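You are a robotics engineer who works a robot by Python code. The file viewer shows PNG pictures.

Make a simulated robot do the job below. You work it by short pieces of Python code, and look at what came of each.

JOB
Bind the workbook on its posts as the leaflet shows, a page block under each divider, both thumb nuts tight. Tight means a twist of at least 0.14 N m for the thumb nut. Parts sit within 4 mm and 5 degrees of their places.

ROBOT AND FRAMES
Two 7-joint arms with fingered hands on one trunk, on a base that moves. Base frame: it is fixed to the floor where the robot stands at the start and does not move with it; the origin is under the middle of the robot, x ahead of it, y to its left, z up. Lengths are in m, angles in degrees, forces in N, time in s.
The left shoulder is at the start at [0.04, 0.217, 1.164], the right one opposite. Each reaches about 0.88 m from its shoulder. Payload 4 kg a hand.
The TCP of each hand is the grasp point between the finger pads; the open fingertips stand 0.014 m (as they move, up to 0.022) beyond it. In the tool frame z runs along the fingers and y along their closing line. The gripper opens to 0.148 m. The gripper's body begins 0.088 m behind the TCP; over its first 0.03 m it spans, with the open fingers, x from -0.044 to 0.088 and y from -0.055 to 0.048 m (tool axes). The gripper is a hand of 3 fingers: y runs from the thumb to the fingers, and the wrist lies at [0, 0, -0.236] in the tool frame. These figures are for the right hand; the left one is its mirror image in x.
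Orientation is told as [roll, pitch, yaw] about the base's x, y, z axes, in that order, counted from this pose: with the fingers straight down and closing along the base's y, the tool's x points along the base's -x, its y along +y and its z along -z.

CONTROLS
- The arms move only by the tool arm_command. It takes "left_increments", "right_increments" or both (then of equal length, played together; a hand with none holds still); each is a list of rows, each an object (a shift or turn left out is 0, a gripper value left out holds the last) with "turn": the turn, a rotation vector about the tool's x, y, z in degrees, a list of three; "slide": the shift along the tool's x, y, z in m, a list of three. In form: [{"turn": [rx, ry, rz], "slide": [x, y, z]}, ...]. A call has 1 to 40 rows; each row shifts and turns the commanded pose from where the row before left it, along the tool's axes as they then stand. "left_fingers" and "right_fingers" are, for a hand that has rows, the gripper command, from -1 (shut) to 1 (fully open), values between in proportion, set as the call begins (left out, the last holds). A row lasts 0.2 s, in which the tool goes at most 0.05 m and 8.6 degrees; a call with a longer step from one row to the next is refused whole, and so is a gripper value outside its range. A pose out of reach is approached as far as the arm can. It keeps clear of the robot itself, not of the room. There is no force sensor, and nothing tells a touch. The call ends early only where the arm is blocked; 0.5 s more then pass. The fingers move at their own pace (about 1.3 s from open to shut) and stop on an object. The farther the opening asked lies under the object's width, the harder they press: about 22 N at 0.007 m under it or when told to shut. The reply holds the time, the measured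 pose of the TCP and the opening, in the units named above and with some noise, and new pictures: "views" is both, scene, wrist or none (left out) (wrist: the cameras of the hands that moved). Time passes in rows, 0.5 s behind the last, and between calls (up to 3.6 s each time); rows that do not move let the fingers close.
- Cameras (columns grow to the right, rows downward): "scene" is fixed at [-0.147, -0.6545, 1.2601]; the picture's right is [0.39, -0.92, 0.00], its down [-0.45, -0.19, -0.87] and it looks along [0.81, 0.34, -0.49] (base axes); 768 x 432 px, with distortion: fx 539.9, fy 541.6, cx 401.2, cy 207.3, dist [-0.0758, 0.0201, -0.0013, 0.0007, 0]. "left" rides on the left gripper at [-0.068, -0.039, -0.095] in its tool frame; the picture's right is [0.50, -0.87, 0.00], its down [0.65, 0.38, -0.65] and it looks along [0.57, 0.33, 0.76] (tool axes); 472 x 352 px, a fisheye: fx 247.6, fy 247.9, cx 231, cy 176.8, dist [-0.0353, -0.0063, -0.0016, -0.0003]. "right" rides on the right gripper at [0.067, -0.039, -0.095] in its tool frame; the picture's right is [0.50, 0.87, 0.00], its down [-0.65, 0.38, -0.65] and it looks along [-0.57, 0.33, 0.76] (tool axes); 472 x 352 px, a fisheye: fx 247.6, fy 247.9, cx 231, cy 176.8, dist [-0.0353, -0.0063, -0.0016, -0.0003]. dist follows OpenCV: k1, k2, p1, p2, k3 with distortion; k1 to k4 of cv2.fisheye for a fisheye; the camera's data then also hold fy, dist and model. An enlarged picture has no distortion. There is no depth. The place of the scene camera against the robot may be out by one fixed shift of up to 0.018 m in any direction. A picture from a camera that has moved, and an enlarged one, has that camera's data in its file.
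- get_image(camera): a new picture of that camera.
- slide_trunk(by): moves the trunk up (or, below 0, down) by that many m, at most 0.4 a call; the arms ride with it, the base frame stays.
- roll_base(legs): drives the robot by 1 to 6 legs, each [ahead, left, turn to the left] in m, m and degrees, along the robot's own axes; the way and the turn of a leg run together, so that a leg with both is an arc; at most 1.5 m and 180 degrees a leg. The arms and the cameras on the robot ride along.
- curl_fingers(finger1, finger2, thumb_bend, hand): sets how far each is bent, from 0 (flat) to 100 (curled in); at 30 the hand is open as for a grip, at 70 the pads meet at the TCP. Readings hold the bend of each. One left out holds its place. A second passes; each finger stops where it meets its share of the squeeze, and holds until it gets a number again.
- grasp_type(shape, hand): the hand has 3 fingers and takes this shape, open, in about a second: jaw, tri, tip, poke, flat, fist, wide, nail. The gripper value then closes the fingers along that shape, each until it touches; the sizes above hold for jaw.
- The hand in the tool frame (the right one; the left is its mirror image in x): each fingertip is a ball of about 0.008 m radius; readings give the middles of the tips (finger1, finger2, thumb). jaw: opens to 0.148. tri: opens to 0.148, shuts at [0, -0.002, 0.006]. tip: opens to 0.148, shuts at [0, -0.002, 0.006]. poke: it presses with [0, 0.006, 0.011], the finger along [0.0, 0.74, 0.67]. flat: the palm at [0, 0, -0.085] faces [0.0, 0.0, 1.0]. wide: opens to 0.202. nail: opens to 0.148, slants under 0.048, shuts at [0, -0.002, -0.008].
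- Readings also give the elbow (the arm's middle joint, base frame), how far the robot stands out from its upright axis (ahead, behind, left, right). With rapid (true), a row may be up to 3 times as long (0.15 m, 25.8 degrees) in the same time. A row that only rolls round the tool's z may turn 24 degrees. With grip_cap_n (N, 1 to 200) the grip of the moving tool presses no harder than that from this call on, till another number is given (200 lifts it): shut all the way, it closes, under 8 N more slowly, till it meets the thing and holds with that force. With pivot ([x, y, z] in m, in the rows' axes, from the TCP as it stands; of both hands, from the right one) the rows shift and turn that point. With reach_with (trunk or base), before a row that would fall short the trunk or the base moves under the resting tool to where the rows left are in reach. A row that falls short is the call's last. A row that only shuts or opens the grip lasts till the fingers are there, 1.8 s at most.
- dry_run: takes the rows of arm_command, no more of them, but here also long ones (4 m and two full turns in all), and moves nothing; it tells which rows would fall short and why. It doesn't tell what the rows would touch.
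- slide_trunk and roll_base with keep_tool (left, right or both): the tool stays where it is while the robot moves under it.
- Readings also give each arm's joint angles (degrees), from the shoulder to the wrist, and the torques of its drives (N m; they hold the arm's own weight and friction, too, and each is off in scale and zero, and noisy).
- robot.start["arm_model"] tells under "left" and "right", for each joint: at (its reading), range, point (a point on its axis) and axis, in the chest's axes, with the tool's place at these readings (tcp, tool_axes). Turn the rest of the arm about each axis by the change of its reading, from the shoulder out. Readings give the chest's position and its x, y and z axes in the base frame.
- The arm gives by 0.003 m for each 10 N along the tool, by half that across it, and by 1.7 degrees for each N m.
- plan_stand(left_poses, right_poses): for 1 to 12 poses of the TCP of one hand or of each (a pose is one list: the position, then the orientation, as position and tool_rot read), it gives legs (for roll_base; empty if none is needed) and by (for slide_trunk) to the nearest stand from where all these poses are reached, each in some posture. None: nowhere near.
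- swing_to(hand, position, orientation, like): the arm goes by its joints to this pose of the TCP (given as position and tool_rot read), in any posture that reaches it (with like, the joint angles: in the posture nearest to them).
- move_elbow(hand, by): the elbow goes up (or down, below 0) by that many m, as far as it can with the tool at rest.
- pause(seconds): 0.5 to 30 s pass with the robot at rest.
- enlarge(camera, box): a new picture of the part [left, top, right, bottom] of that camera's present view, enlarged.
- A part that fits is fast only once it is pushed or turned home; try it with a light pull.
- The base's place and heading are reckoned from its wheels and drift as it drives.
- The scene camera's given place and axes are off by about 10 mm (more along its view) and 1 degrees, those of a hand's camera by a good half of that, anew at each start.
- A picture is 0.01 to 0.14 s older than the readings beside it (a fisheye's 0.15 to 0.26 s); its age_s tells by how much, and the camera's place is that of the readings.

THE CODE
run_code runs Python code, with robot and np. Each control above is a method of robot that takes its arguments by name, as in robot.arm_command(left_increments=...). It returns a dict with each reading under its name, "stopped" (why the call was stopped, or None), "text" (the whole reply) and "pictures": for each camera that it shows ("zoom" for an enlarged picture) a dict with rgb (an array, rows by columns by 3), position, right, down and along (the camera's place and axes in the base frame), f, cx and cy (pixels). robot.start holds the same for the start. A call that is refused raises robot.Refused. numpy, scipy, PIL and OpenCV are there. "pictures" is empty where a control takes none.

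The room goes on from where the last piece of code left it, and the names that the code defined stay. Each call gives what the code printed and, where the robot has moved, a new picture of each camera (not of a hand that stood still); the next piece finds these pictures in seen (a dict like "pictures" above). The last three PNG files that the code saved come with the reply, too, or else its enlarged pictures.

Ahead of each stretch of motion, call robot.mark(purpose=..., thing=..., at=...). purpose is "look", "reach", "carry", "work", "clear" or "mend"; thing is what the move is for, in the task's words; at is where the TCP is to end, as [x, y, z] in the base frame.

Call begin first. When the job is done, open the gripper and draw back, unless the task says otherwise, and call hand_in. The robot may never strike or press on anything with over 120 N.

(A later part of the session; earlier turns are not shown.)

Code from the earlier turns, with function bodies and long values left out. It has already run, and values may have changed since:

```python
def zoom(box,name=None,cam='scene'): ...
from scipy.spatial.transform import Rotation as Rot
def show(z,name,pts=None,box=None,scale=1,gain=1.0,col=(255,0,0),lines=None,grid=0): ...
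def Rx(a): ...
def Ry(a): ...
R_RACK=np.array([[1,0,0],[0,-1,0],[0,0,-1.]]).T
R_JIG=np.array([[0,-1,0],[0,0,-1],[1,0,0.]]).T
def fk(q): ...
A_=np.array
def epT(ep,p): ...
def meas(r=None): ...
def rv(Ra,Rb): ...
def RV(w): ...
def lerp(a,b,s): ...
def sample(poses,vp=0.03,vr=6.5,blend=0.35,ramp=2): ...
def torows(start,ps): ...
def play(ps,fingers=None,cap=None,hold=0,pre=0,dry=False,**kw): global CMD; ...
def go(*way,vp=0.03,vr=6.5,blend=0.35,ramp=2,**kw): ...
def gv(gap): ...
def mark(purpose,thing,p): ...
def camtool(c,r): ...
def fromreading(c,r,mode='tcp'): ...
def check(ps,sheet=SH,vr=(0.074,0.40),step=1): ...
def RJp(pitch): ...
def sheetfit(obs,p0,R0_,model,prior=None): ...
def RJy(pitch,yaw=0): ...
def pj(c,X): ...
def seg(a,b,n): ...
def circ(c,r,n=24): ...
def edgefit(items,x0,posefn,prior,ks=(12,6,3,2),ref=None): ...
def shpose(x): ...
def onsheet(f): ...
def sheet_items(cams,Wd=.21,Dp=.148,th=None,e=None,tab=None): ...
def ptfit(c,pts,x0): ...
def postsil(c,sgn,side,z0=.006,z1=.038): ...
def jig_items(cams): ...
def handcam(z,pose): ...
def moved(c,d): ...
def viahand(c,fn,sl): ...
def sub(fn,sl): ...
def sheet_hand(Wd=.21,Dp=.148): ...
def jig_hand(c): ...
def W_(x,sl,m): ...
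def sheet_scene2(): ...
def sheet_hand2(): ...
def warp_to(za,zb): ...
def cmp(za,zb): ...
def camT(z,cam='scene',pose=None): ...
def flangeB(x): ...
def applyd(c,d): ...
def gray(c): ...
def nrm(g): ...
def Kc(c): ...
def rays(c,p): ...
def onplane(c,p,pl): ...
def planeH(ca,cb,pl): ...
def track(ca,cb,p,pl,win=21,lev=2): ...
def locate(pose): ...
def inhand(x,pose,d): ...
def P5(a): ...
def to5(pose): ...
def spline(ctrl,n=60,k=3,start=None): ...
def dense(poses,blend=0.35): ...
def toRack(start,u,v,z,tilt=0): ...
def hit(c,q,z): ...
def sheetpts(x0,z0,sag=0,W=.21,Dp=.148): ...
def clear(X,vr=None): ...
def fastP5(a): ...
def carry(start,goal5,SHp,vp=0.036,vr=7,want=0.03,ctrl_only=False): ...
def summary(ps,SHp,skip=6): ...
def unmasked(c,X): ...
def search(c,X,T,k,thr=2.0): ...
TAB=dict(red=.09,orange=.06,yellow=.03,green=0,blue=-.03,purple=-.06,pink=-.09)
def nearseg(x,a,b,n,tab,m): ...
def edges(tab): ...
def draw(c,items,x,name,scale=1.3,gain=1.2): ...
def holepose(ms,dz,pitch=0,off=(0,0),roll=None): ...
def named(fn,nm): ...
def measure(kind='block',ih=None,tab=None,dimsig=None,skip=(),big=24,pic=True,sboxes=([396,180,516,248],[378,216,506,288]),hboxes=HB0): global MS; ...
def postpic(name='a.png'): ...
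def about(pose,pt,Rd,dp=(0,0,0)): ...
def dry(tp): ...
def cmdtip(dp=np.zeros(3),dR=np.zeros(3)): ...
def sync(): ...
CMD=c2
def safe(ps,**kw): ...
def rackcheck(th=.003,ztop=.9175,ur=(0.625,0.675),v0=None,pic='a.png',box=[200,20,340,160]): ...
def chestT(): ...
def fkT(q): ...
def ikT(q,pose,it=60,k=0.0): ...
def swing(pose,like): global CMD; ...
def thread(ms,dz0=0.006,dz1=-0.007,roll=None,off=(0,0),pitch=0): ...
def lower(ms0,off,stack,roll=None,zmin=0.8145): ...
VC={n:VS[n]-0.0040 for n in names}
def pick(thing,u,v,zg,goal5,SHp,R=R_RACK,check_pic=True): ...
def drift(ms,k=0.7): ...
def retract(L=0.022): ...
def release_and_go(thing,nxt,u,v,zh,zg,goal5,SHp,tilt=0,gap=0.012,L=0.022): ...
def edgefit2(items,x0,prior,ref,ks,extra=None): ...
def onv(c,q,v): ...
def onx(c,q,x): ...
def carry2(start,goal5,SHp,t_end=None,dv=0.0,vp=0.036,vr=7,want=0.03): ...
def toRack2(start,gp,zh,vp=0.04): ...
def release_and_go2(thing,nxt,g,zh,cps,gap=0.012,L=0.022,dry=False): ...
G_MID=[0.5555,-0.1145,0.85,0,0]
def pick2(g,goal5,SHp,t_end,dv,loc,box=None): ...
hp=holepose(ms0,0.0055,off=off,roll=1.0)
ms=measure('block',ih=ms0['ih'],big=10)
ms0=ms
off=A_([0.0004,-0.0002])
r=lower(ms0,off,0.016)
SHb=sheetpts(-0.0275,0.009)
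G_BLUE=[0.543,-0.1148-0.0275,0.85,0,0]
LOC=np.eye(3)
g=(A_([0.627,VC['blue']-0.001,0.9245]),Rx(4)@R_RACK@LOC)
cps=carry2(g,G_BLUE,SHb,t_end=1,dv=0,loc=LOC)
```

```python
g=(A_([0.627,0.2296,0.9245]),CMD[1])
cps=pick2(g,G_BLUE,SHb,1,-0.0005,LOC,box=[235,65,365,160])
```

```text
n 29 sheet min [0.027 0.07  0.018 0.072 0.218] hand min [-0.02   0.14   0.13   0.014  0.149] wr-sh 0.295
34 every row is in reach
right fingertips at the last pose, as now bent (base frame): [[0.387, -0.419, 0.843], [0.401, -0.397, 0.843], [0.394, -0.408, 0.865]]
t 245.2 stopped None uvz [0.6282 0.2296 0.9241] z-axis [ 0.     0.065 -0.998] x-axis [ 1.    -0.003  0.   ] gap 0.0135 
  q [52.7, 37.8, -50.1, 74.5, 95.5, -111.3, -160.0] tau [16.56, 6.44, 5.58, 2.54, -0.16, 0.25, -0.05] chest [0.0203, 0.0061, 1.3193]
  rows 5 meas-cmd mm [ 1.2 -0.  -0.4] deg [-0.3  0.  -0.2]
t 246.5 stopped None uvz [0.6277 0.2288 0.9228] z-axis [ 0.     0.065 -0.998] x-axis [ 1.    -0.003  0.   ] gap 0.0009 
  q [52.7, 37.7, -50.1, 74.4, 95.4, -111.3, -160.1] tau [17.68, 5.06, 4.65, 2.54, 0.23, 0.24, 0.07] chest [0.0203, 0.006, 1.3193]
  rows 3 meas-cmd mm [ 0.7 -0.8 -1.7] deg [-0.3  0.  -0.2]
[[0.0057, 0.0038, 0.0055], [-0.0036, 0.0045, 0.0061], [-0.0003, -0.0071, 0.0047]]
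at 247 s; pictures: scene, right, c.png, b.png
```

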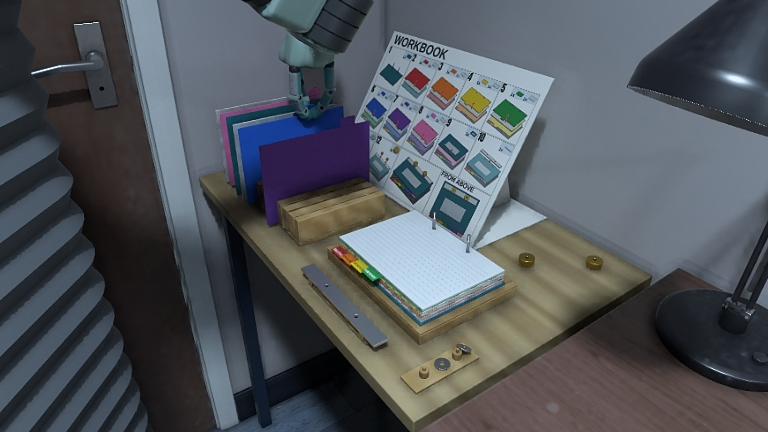

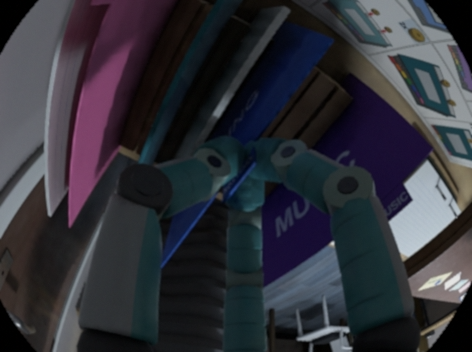

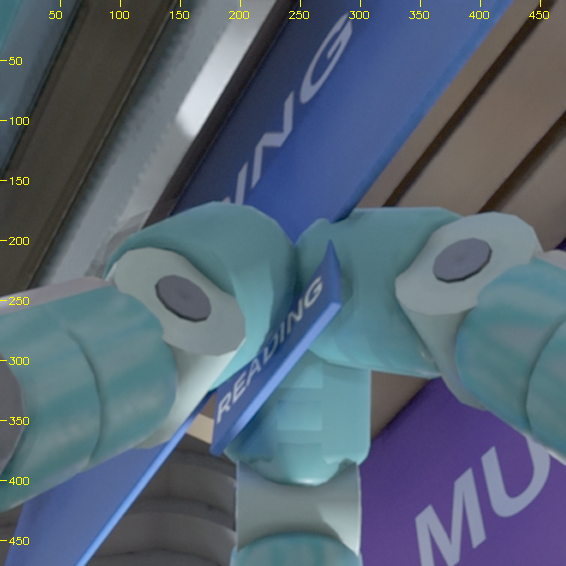

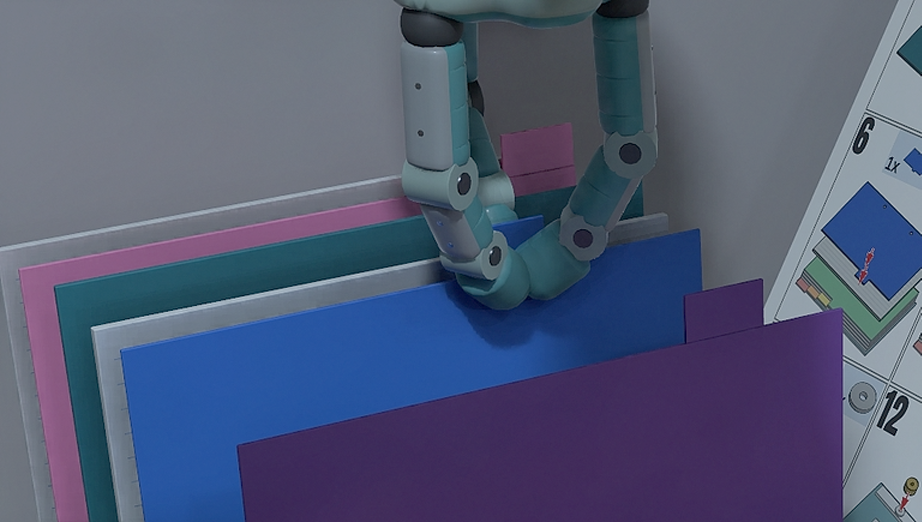

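```python
mark('carry','blue divider',G_BLUE[:3])
r=safe(cps,hold=3)
ih=(A_([-0.0275,0.003,0.143]),R_JIG.T@Rot.from_euler('xyz',[-0.5,3.5,0.0],degrees=True).as_matrix())
ms=measure('div',ih=ih,tab=TAB['blue']); print(drift(ms))
```

```text
t 253.4 stopped None uvz [ 0.5401 -0.1404  0.8511] z-axis [ 1.     0.002 -0.005] x-axis [ 0.002 -1.     0.   ] gap 0.0008 
  q [2.2, 52.5, -86.1, 95.5, 18.0, -157.7, 32.9] tau [0.61, 11.34, 1.92, 2.39, -0.57, -0.81, -0.03] chest [0.019, 0.0032, 1.3208]
  rows 32 meas-cmd mm [-2.9  1.9  1.1] deg [-0.   0.3  0.1]
sheet [ 0.6879 -0.1115  0.8394] rpy [-3.41  4.28 -1.69] sd [0.08 0.09 0.07] dims [  1.   12.2 104.8 148.    3.1]
hole-post mm A [ 0.67 -2.33  5.02] B [-1.6  -2.16  9.96] | cam [ 2.2  6.6 -2.6] [-0.35  0.23  0.03] leaf (97, 0.03)
far70:0.05 left13:0.11 hA32:0.19 hB28:0.34 far36:0.12 right50:0.24 hB32:0.30 Hfar21:0.41 Hright42:0.08 Hfar25:0.57 Hleft8:0.79 Hfar48:0.51 Hright46:0.08 Hnear24:0.55
[ 0.0001 -0.0007  0.0005]
at 253 s; pictures: scene, right, a.png
```

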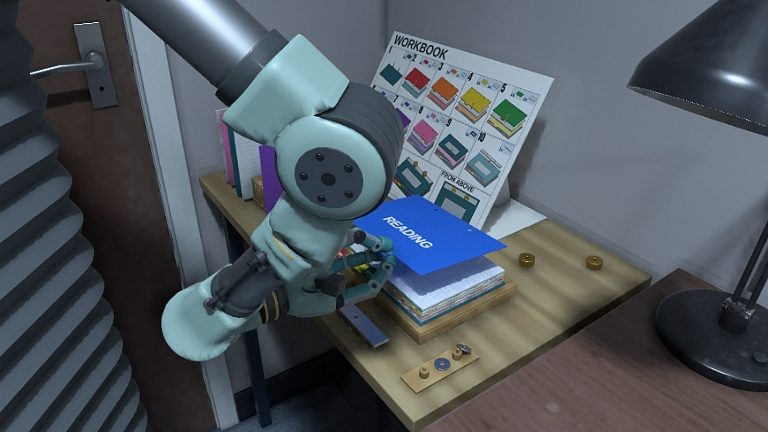

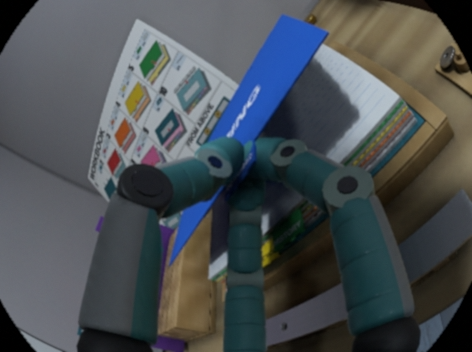

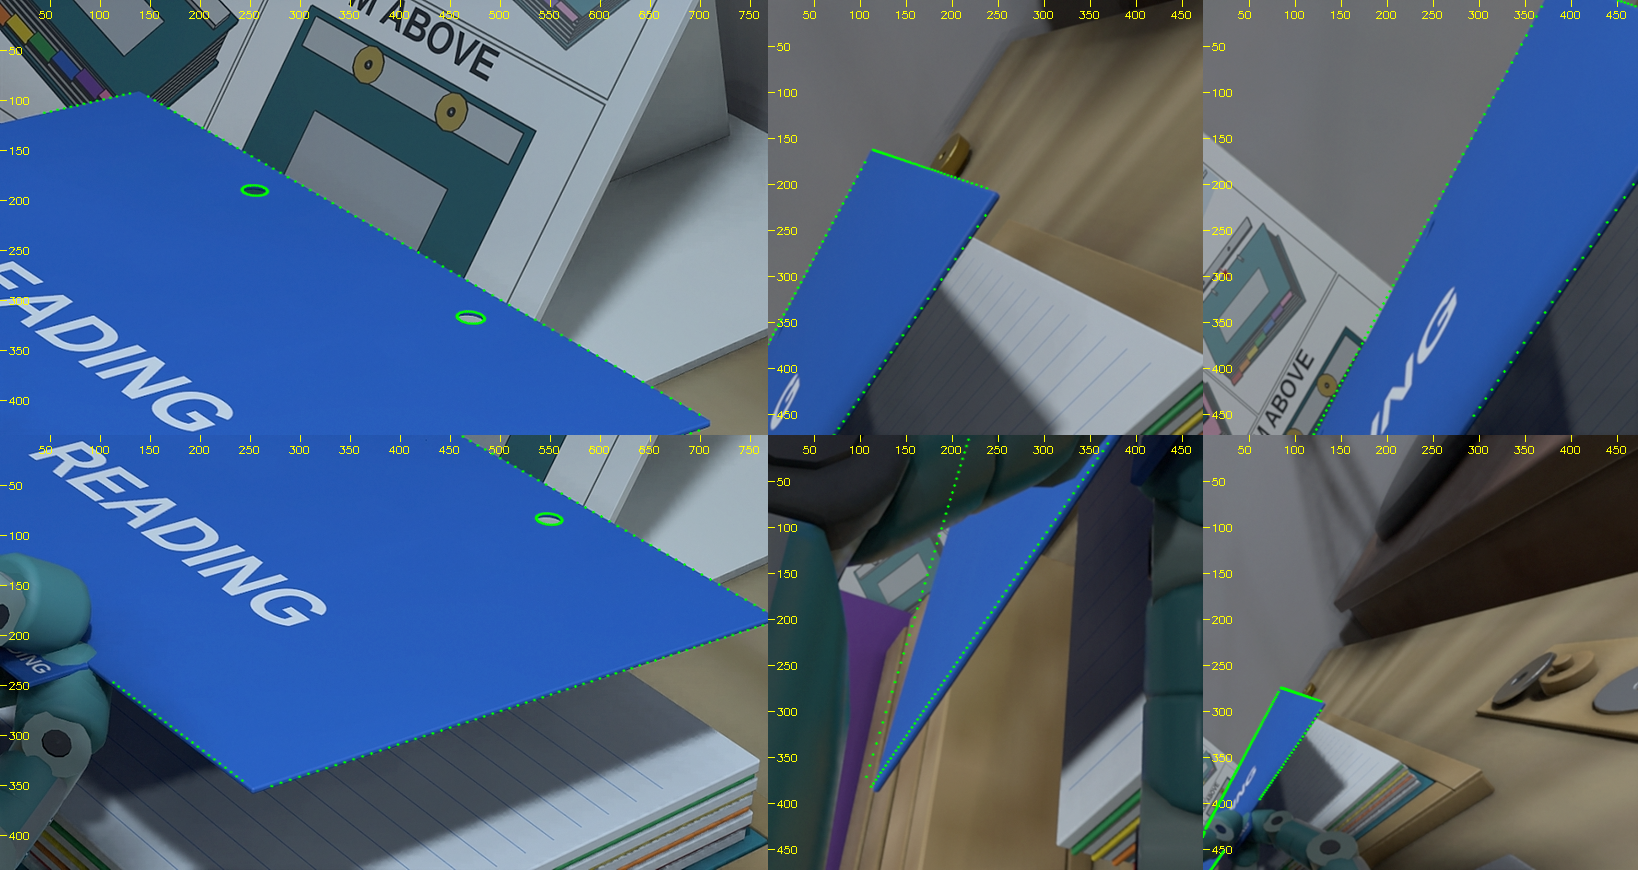

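```python
t_,R_=ms['ih']
ms=measure('div',ih=(t_+[0,-0.001,0],R_@Rx(0.8)),tab=TAB['blue'],big=16); print(drift(ms))
```

```text
sheet [ 0.6879 -0.1115  0.8394] rpy [-3.41  4.24 -1.7 ] sd [0.08 0.08 0.06] dims [  1.   12.2 104.8 148.    3.1]
hole-post mm A [ 0.65 -2.35  5.04] B [-1.63 -2.19  9.98] | cam [ 2.   6.6 -2.4] [-0.34  0.27  0.02] leaf (97, 0.03)
far70:0.05 left13:0.11 hA31:0.17 hB28:0.36 far36:0.11 right43:0.27 hB31:0.17 Hfar21:0.33 Hright47:0.08 Hnear15:0.54 Hfar29:0.54 Hnear8:0.19 Hleft8:0.65 Hfar52:0.52 Hright45:0.11 Hnear34:0.59
[ 0.0003 -0.0007  0.0004]
at 253 s; pictures: a.png
```

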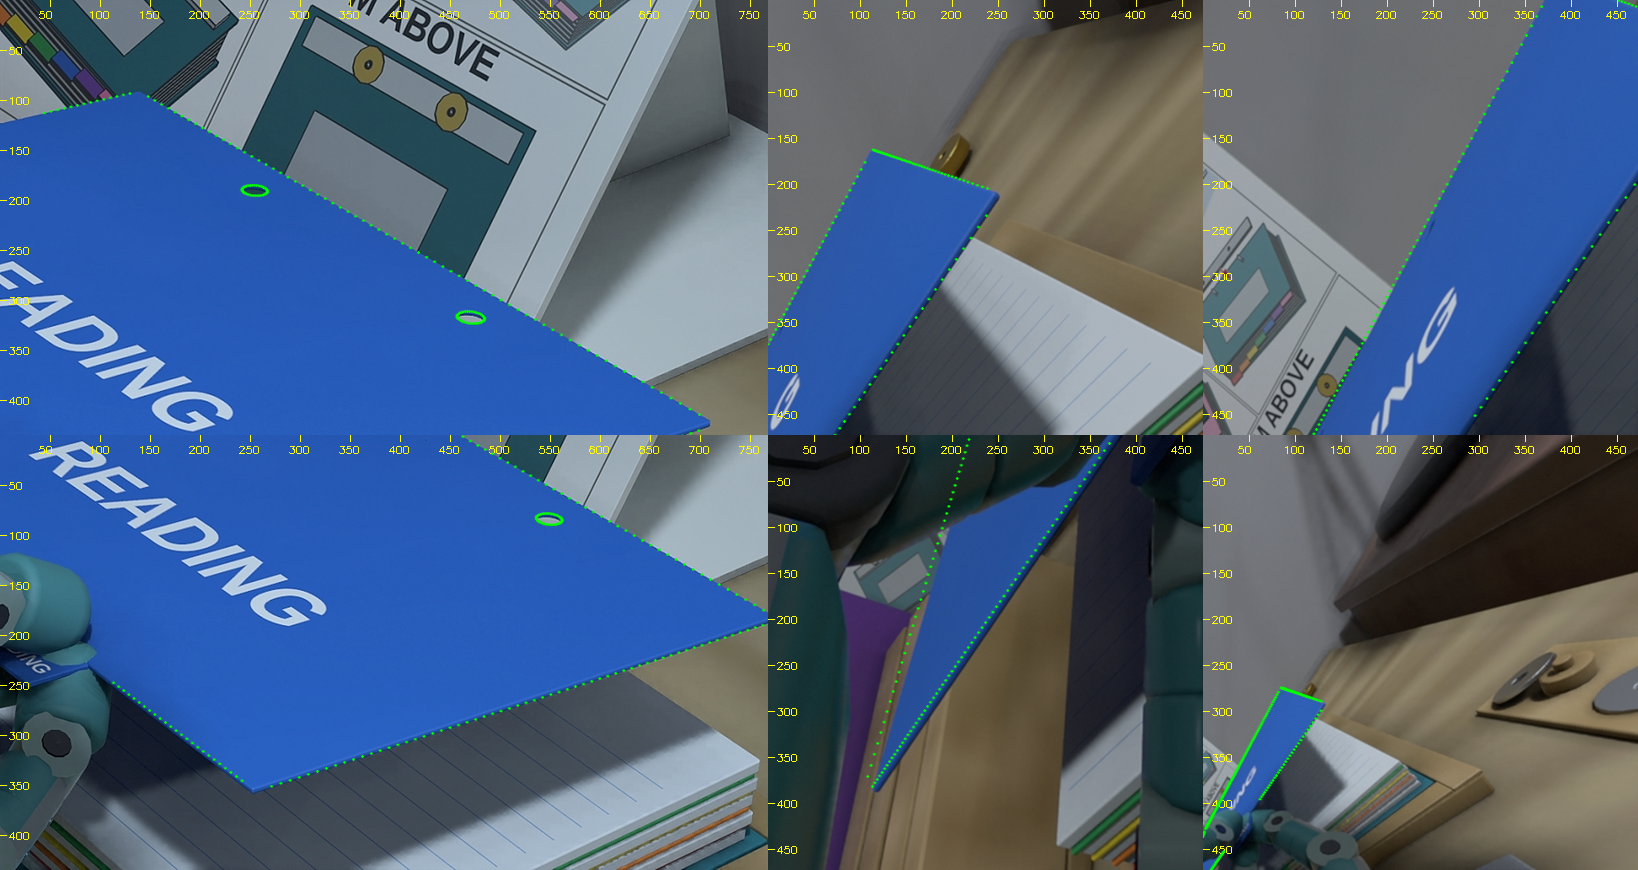

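```python
ms=measure('div',ih=ms['ih'],tab=TAB['blue'],big=16,skip=('Hleft',),pic=False); print(drift(ms))
t_,R_=ms['ih']
ms=measure('div',ih=(t_+[0,0.0005,0],R_),tab=TAB['blue'],big=10); print(drift(ms))
```

```text
sheet [ 0.6879 -0.1114  0.8393] rpy [-3.43  3.9  -1.7 ] sd [0.08 0.08 0.07] dims [  1.   12.2 104.8 148.    3.1]
hole-post mm A [ 0.68 -2.22  4.94] B [-1.63 -2.06  9.91] | cam [ 1.5  7.3 -1.9] [-0.35  0.35 -0.08] leaf (97, 0.03)
far70:0.03 left10:0.15 hA36:0.14 hB30:0.21 far37:0.08 right21:0.09 near8:0.06 hB24:0.17 Hfar27:0.42 Hright47:0.07 Hfar35:0.61 Hnear22:0.45 Hfar47:0.38 Hright43:0.11 Hnear8:0.75
[ 0.0005 -0.0008  0.0003]
sheet [ 0.6879 -0.1114  0.8393] rpy [-3.47  3.92 -1.75] sd [0.08 0.09 0.07] dims [  1.   12.2 104.8 148.    3.1]
hole-post mm A [ 0.72 -2.21  4.91] B [-1.65 -2.04  9.93] | cam [ 1.1  7.6 -1.3] [-0.34  0.44 -0.15] leaf (97, 0.03)
far70:0.04 left10:0.41 hA36:0.16 hB30:0.16 far37:0.08 right30:0.46 near21:0.21 hB25:0.23 Hfar25:0.25 Hright42:0.03 Hnear7:0.52 Hfar41:0.68 Hnear4:1.03 Hleft11:0.43 Hnear39:0.64 Hfar44:0.35 Hright43:0.10 Hnear7:1.13
[ 0.0008 -0.0009  0.0001]
at 253 s; pictures: a.png
```

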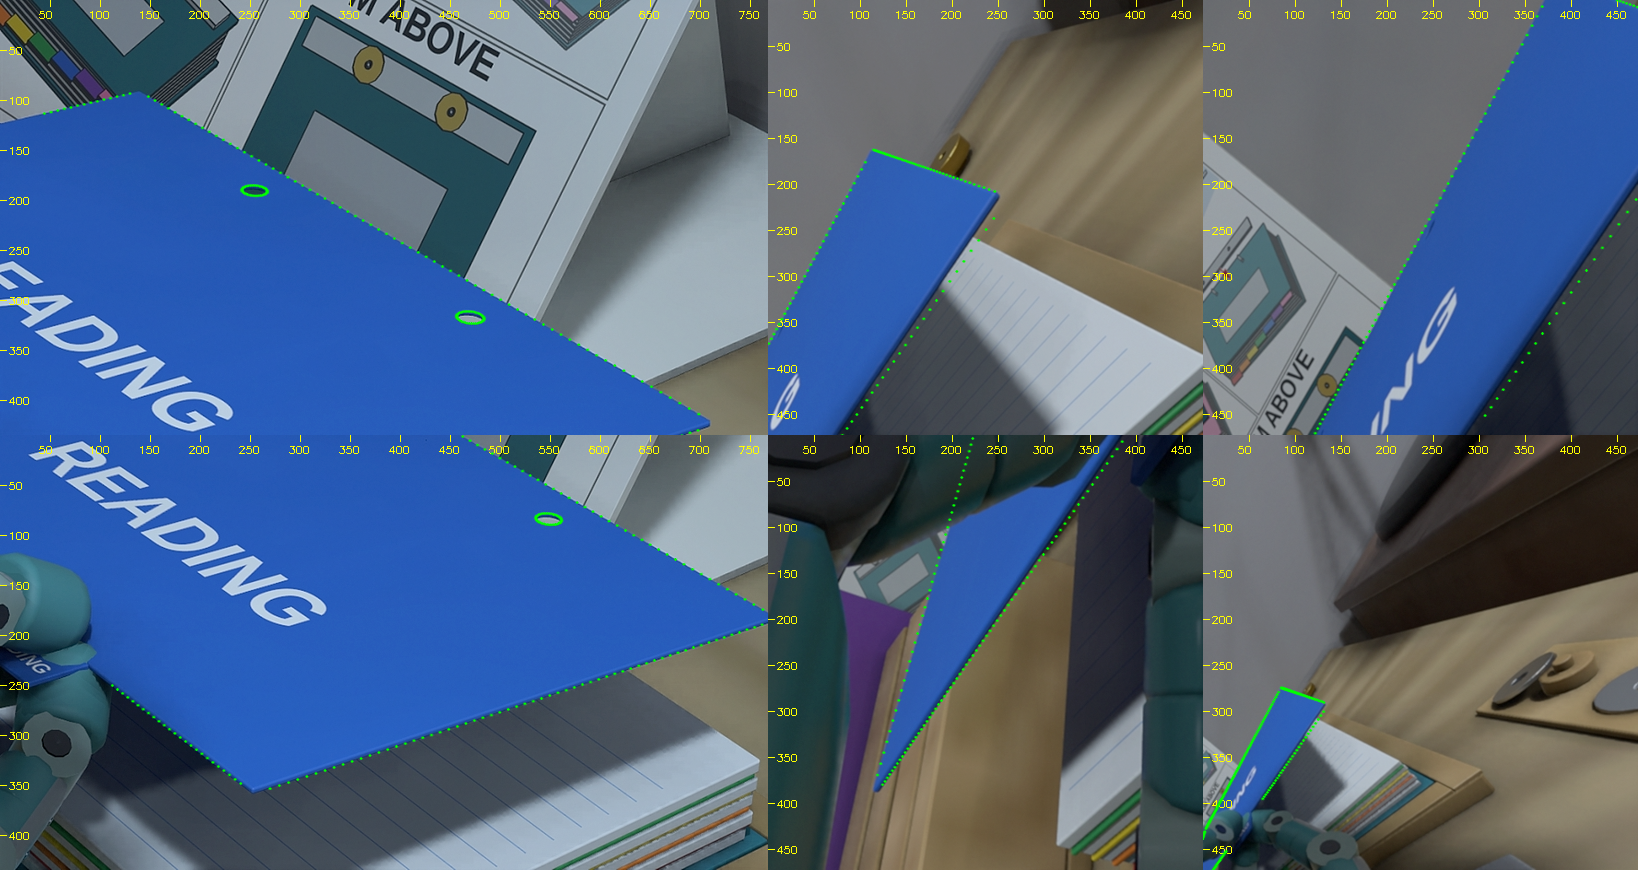

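```python
ms0=ms; off=A_([-0.0003,0.0005])
hp=holepose(ms0,0.004,off=off,roll=-1.2)
r=safe(sample([CMD,hp],0.004,1.0,0.25,1),hold=3)
t_,R_=ms0['ih']
ms=measure('div',ih=(t_,R_@Ry(0.3)),tab=TAB['blue'],big=16); print(drift(ms))
```

```text
t 254.9 stopped None uvz [ 0.5445 -0.1437  0.8451] z-axis [ 1.     0.03  -0.003] x-axis [ 0.03  -0.999 -0.035] gap 0.0008 
  q [-0.2, 52.5, -83.5, 93.6, 9.1, -150.0, 28.7] tau [0.8, 12.79, 1.07, 2.24, -0.48, -0.67, -0.03] chest [0.0191, 0.0033, 1.3206]
  rows 7 meas-cmd mm [ 0.6  0.7 -0.4] deg [-0.27  0.26  0.  ]
sheet [ 0.6896 -0.1103  0.8346] rpy [-1.54  3.93 -0.05] sd [0.07 0.08 0.06] dims [  1.   12.2 104.8 148.    3.1]
hole-post mm A [ 1.3  -1.07  1.49] B [ 1.1  -1.04  3.82] | cam [ 2.6  6.1 -4.3] [-0.26  0.02 -0.17] leaf (97, 0.03)
far68:0.03 left14:0.08 hA33:0.12 hB31:0.32 far38:0.07 right14:0.18 near19:0.16 hB31:0.21 Hfar30:0.10 Hright47:0.05 Hnear16:0.48 Hfar59:0.11 Hnear19:0.51 Hleft24:0.11 Hnear29:1.42 Hfar40:0.39 Hright42:0.11 Hnear30:0.31
[-0.0006  0.0002  0.0009]
at 255 s; pictures: scene, right, a.png
```

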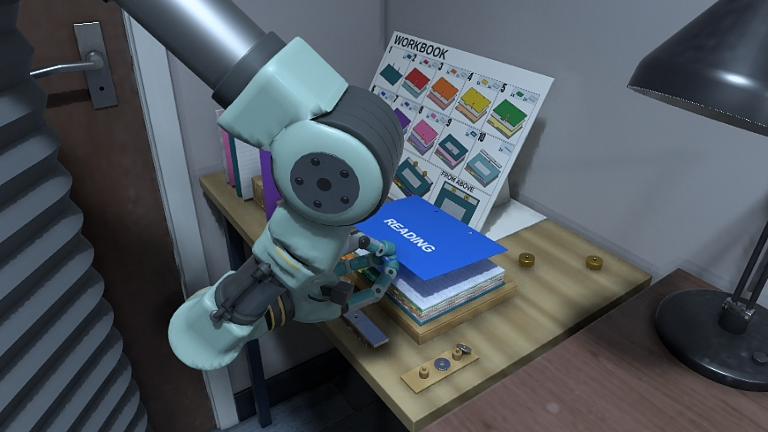

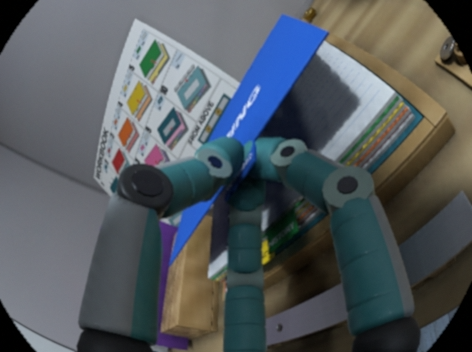

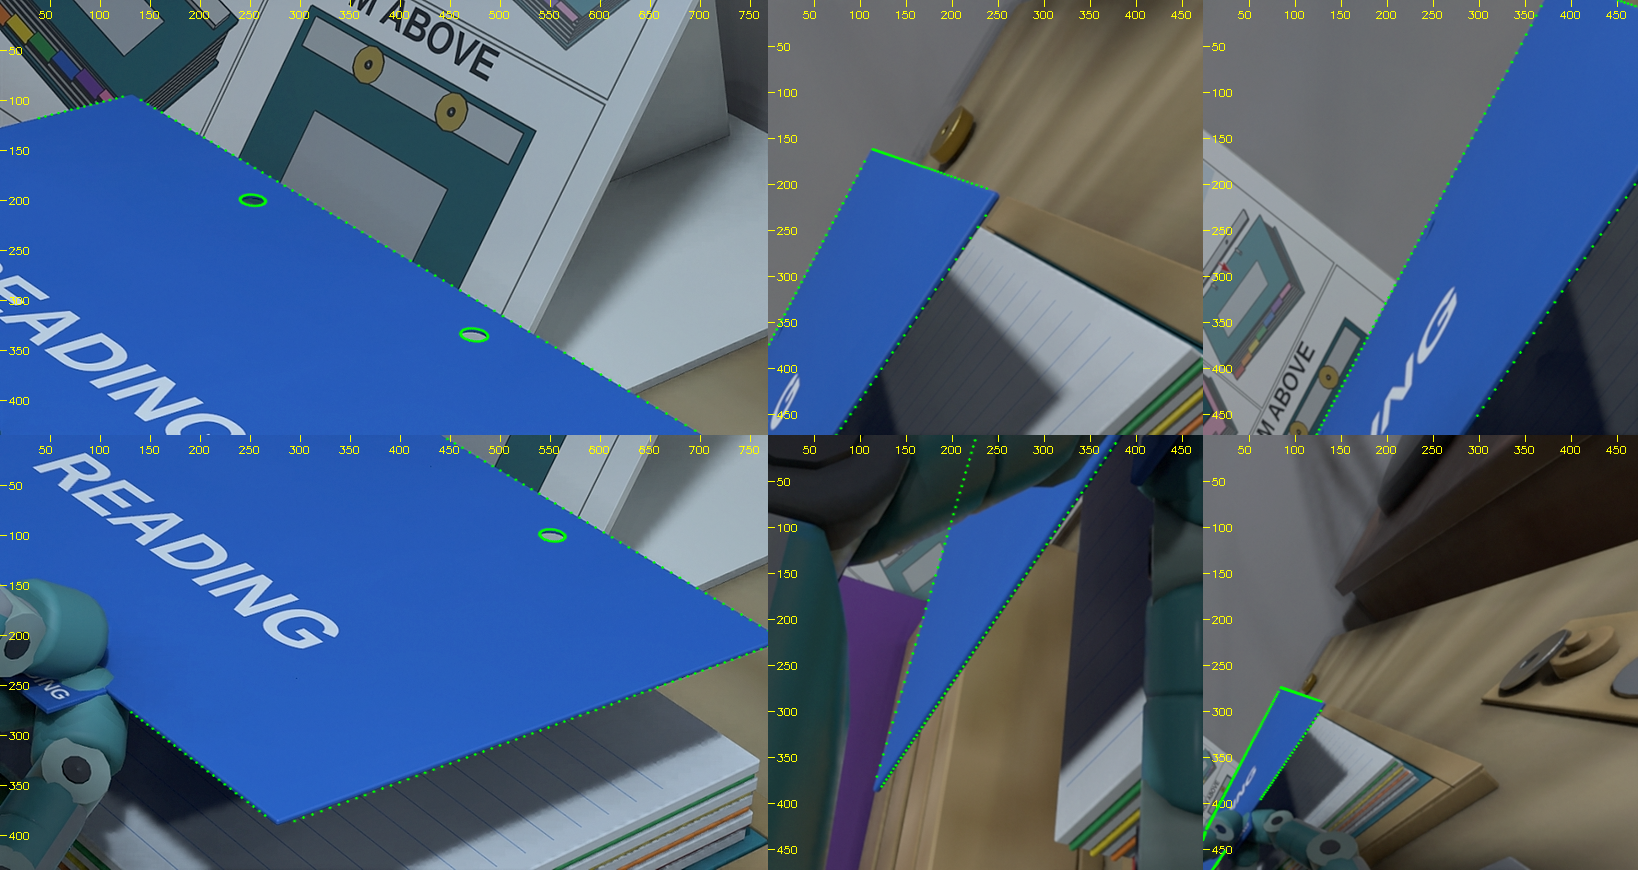

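```python
ms0=ms; off=A_([0.0003,-0.0001])
r=thread(ms0,dz0=0.0025,dz1=-0.007,off=off)
```

```text
t 256.4 stopped None uvz [ 0.5437 -0.1433  0.8348] z-axis [ 1.     0.03  -0.002] x-axis [ 0.03  -0.999 -0.035] gap 0.0008 
  q [-2.1, 51.0, -80.3, 90.9, 3.7, -144.9, 24.8] tau [1.63, 12.25, 1.13, 1.3, -0.46, -0.5, -0.02] chest [0.0188, 0.0034, 1.3204]
  rows 6 meas-cmd mm [ 0.6  0.4 -1. ] deg [-0.26  0.16 -0.14]
at 256 s; pictures: scene, right, a.png
```

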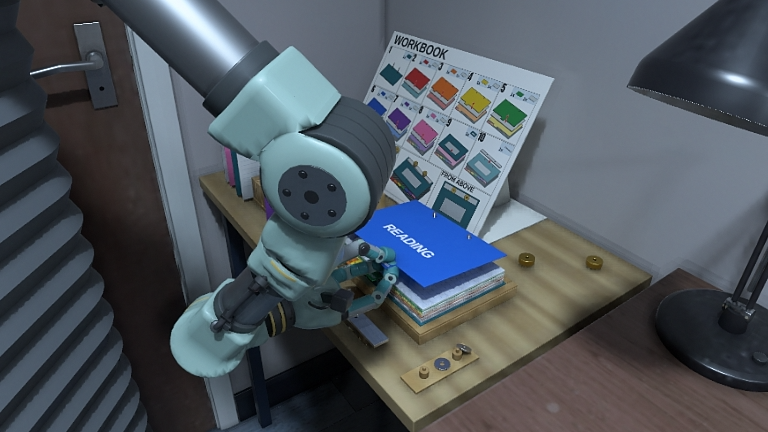

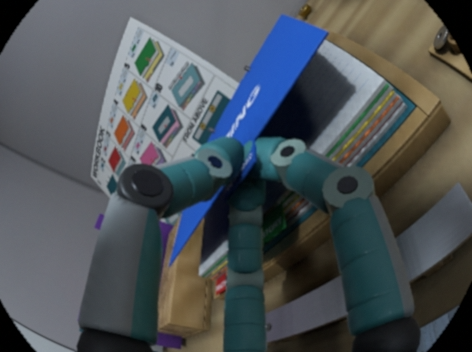

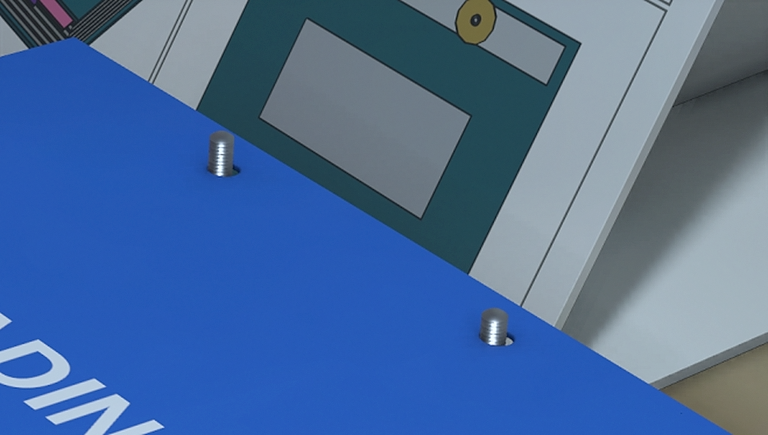

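```python
r=lower(ms0,off+A_([-0.0004,0.0002]),0.019)
LOC=Ry(5); SHm=sheetpts(0,-0.005)
g=(A_([0.5995,VC['W12']-0.002,0.911]),Rx(0)@R_RACK@LOC)
cps=carry2(g,G_MID,SHm,t_end=0,dv=0,loc=LOC)
release_and_go2('blue divider','page block',g,0.944,cps,gap=0.014,L=0.028)
v=rackcheck()
z=zoom([200,0,380,150],cam='right'); show(z,'c.png',gain=1.8,grid=50,scale=2)
```

```text
lower to [ 0.5439 -0.1435  0.8288] pitch 5.0
t 257.8 stopped None uvz [ 0.5438 -0.1437  0.8281] z-axis [ 0.996  0.03  -0.085] x-axis [ 0.026 -0.999 -0.044] gap 0.0008 
  q [-0.6, 52.8, -82.6, 94.3, 4.5, -141.1, 22.7] tau [1.32, 12.68, 0.75, 2.04, -0.39, -0.54, -0.07] chest [0.0191, 0.0032, 1.3204]
  rows 5 meas-cmd mm [-0.  -0.3 -0.7] deg [ 0.09 -0.03 -0.15]
n 20 sheet min [0. 0. 0. 0. 0.] hand min [0.024 0.194 0.141 0.01  0.063] wr-sh 0.352
t 259.7 stopped None uvz [ 0.5161 -0.1434  0.8309] z-axis [ 0.996  0.028 -0.087] x-axis [ 0.024 -0.999 -0.045] gap 0.0153 
  q [-4.6, 51.2, -79.8, 96.5, 4.2, -145.5, 23.3] tau [-0.07, 10.39, 1.16, 2.31, -0.59, -0.53, -0.11] chest [0.0185, 0.0034, 1.3204]
  rows 4 meas-cmd mm [0.2 0.1 0.1] deg [ 0.19  0.07 -0.24]
t 265.4 stopped None uvz [0.5999 0.3401 0.9416] z-axis [ 0.084  0.005 -0.996] x-axis [ 0.996 -0.003  0.084] gap 0.0153 
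  q [62.7, 20.0, -55.8, 57.3, 88.4, -113.9, -156.0] tau [19.99, 2.1, 4.29, 2.36, -0.06, 0.02, -0.04] chest [0.0205, 0.0056, 1.3219]
  rows 24 meas-cmd mm [ 0.4 -0.2 -2.4] deg [ 0.3   0.2  -0.17]
[[0.013, 0.0062, 0.0056], [-0.0133, 0.0078, 0.0061], [0.0005, -0.015, 0.005]]
sheet mid v 0.3425, from TCP 0.0022
at 265 s; pictures: scene, right, b.png, a.png, c.png
```

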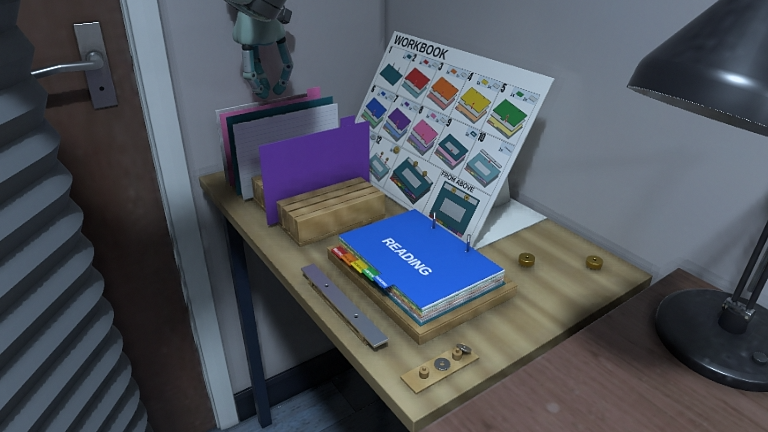

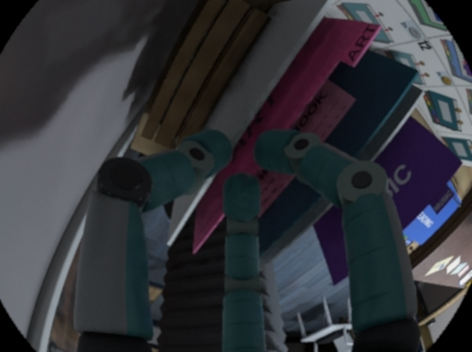

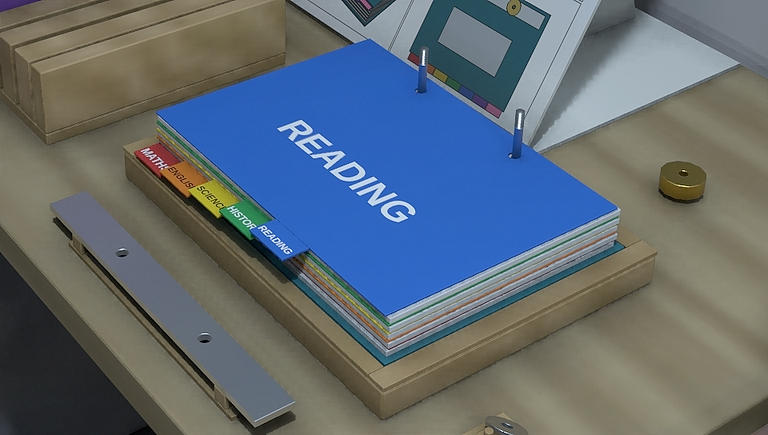

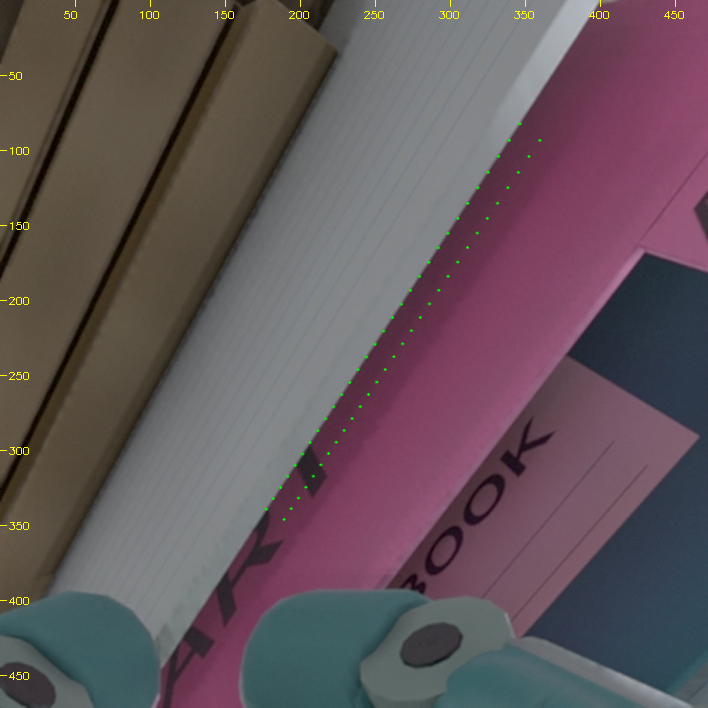

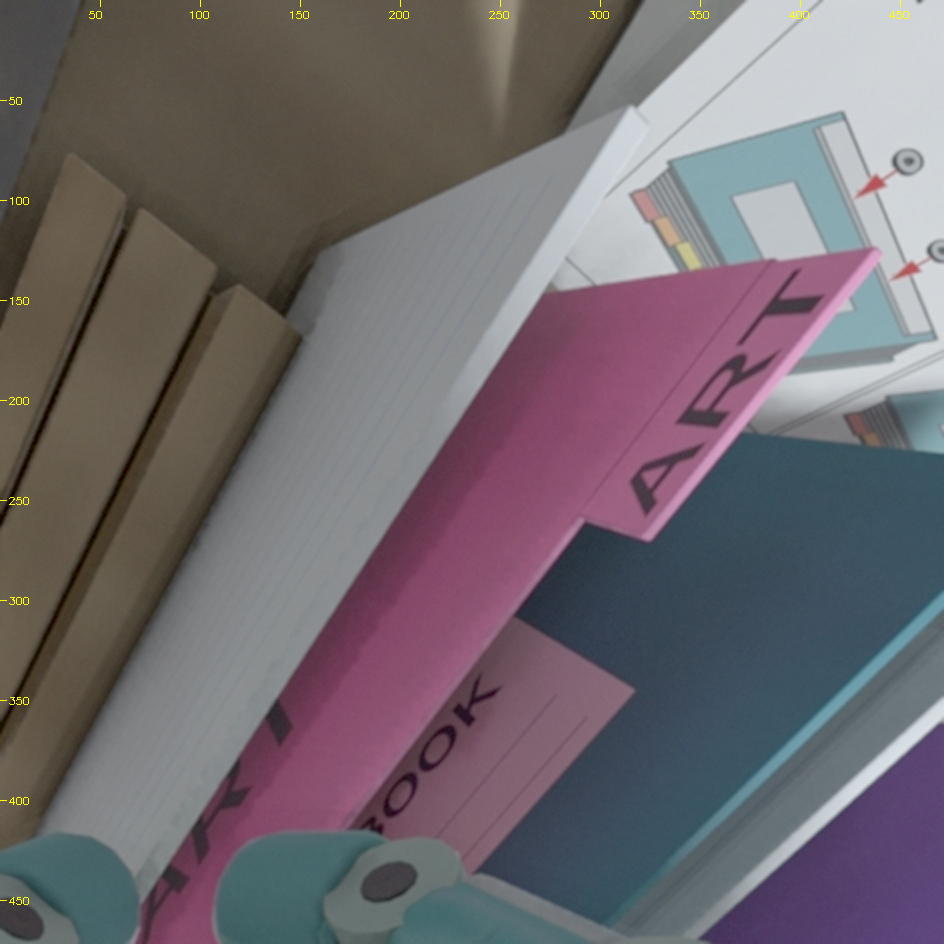

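```python
for dz in (0,-0.0024):
    c=handcam(z,(CMD[0]+[0,0,dz],CMD[1]))
    print(dz,c['o'])
    print(' top +v',hit(c,(316,53),0.9175),'top -v',hit(c,(325,62),0.9175),'bottom +v',hit(c,(161,125),0.7692))
    for zz in (0.805,0.81,0.815):
        print(' wall',zz,hit(c,(151,169),zz),hit(c,(120,142),zz),hit(c,(108,135),zz),hit(c,(71,104),zz),hit(c,(63,96),zz),hit(c,(35,77),zz),'| near',hit(c,(22,410),zz))
    print(' pink top',hit(c,(292,258),0.9175),hit(c,(325,270),0.933),hit(c,(440,127),0.933))
```

```text
0 [0.656  0.386  1.0402]
 top +v [0.7022 0.3469 0.9175] top -v [0.7022 0.3442 0.9175] bottom +v [0.7025 0.346  0.7692]
 wall 0.805 [0.6825 0.3461 0.805 ] [0.6832 0.3631 0.805 ] [0.6825 0.3688 0.805 ] [0.683  0.3872 0.805 ] [0.6834 0.3912 0.805 ] [0.6826 0.4035 0.805 ] | near [0.5525 0.3447 0.805 ]
 wall 0.81 [0.6819 0.347  0.81  ] [0.6826 0.3636 0.81  ] [0.682  0.3692 0.81  ] [0.6824 0.3872 0.81  ] [0.6829 0.3911 0.81  ] [0.6821 0.4031 0.81  ] | near [0.5547 0.3456 0.81  ]
 wall 0.815 [0.6814 0.3478 0.815 ] [0.682  0.3641 0.815 ] [0.6814 0.3695 0.815 ] [0.6819 0.3871 0.815 ] [0.6823 0.391  0.815 ] [0.6815 0.4027 0.815 ] | near [0.5569 0.3465 0.815 ]
 pink top [0.6735 0.3224 0.9175] [0.6734 0.3218 0.933 ] [0.7019 0.3223 0.933 ]
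-0.0024 [0.656  0.386  1.0378]
 top +v [0.7013 0.3477 0.9175] top -v [0.7013 0.3451 0.9175] bottom +v [0.7021 0.3463 0.7692]
 wall 0.805 [0.6822 0.3465 0.805 ] [0.6829 0.3633 0.805 ] [0.6823 0.369  0.805 ] [0.6827 0.3872 0.805 ] [0.6832 0.3911 0.805 ] [0.6824 0.4033 0.805 ] | near [0.5535 0.3452 0.805 ]
 wall 0.81 [0.6817 0.3474 0.81  ] [0.6823 0.3638 0.81  ] [0.6817 0.3693 0.81  ] [0.6822 0.3872 0.81  ] [0.6826 0.391  0.81  ] [0.6818 0.4029 0.81  ] | near [0.5557 0.346  0.81  ]
 wall 0.815 [0.6811 0.3482 0.815 ] [0.6818 0.3643 0.815 ] [0.6811 0.3697 0.815 ] [0.6816 0.3871 0.815 ] [0.682  0.3909 0.815 ] [0.6812 0.4025 0.815 ] | near [0.5579 0.3469 0.815 ]
 pink top [0.6731 0.3237 0.9175] [0.673  0.3232 0.933 ] [0.7009 0.3237 0.933 ]
at 265 s; pictures: none, as the robot has not moved
```

```python
g=(A_([0.5995,0.3402,0.910]),CMD[1])
SHm=sheetpts(0,-0.006); G_MID=[0.5555,-0.1135,0.85,0,0]
cps=pick2(g,G_MID,SHm,1,0.0,LOC)
```

```text
n 31 sheet min [0.026 0.056 0.018 0.072 0.116] hand min [-0.014  0.166  0.124  0.014  0.037] wr-sh 0.295
37 every row is in reach
right fingertips at the last pose, as now bent (base frame): [[0.412, -0.401, 0.843], [0.427, -0.38, 0.842], [0.419, -0.39, 0.865]]
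t 267.2 stopped None uvz [0.6    0.3425 0.9092] z-axis [ 0.087 -0.004 -0.996] x-axis [ 0.996 -0.003  0.087] gap 0.0151 
  q [61.0, 18.1, -56.2, 52.2, 83.5, -107.7, -161.1] tau [17.28, 2.89, 3.03, 1.8, -0.39, -0.25, -0.11] chest [0.0213, 0.0066, 1.3211]
  rows 6 meas-cmd mm [ 0.5  2.3 -0.8] deg [-0.2   0.   -0.22]
t 268.4 stopped None uvz [0.6018 0.3387 0.907 ] z-axis [ 0.089 -0.004 -0.996] x-axis [ 0.996 -0.003  0.089] gap 0.0048 
  q [60.8, 18.2, -56.2, 52.4, 83.4, -107.6, -161.1] tau [20.37, 2.56, 4.47, 3.58, -0.04, 0.1, -0.01] chest [0.0209, 0.0047, 1.3208]
  rows 3 meas-cmd mm [ 2.3 -1.5 -3. ] deg [-0.2  -0.1  -0.22]
[[0.0055, 0.0028, 0.005], [-0.0056, 0.0027, 0.005], [0.001, -0.011, 0.0057]]
at 268 s; pictures: scene, right, c.png, b.png
```

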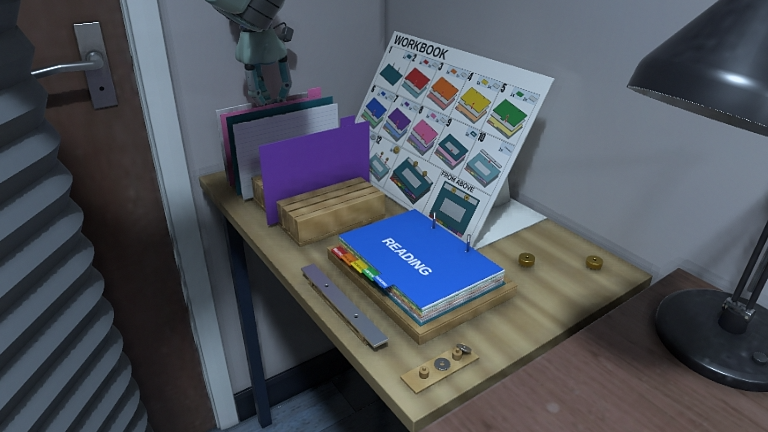

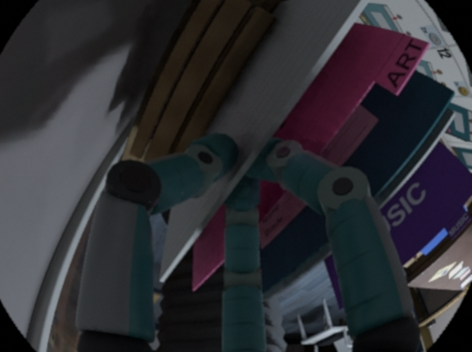

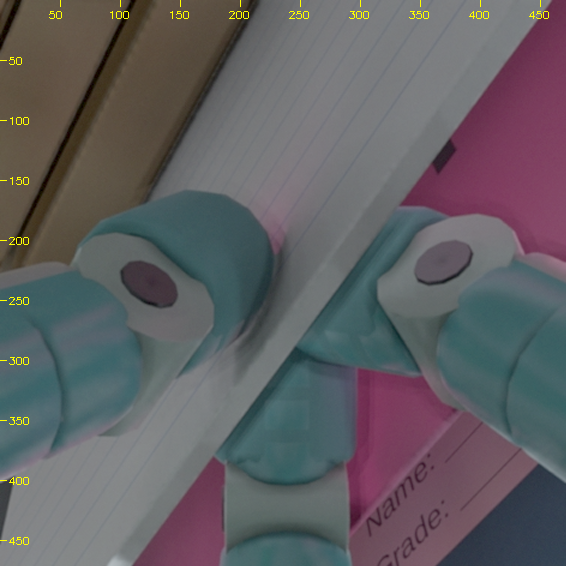

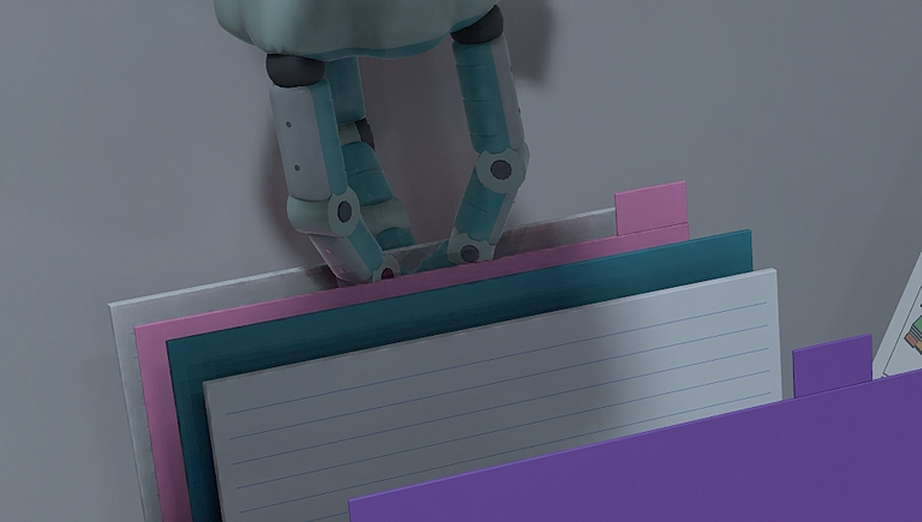

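```python
mark('carry','page block',G_MID[:3])
r=safe(cps[:5],hold=0); print(r['right_fingertips'])
zh=zoom([170,90,310,230],cam='right'); show(zh,'c.png',gain=1.8,grid=50,scale=1.2)
z2=zoom([190,30,350,200]); show(z2,'b.png',gain=1.4,scale=1.2)
```

```text
t 269.9 stopped None uvz [0.6006 0.3392 0.9537] z-axis [ 0.087  0.009 -0.996] x-axis [ 0.996 -0.002  0.087] gap 0.0042 
  q [63.2, 20.8, -55.4, 59.3, 89.8, -115.8, -154.3] tau [21.11, 1.14, 5.62, 2.18, -0.08, 0.09, 0.02] chest [0.0206, 0.0045, 1.3208]
  rows 5 meas-cmd mm [ 1.1 -1.  -2.3] deg [-0.5   0.   -0.06]
[[0.0055, 0.0028, 0.005], [-0.0056, 0.0027, 0.005], [0.001, -0.011, 0.0057]]
at 270 s; pictures: scene, right, c.png, b.png
```

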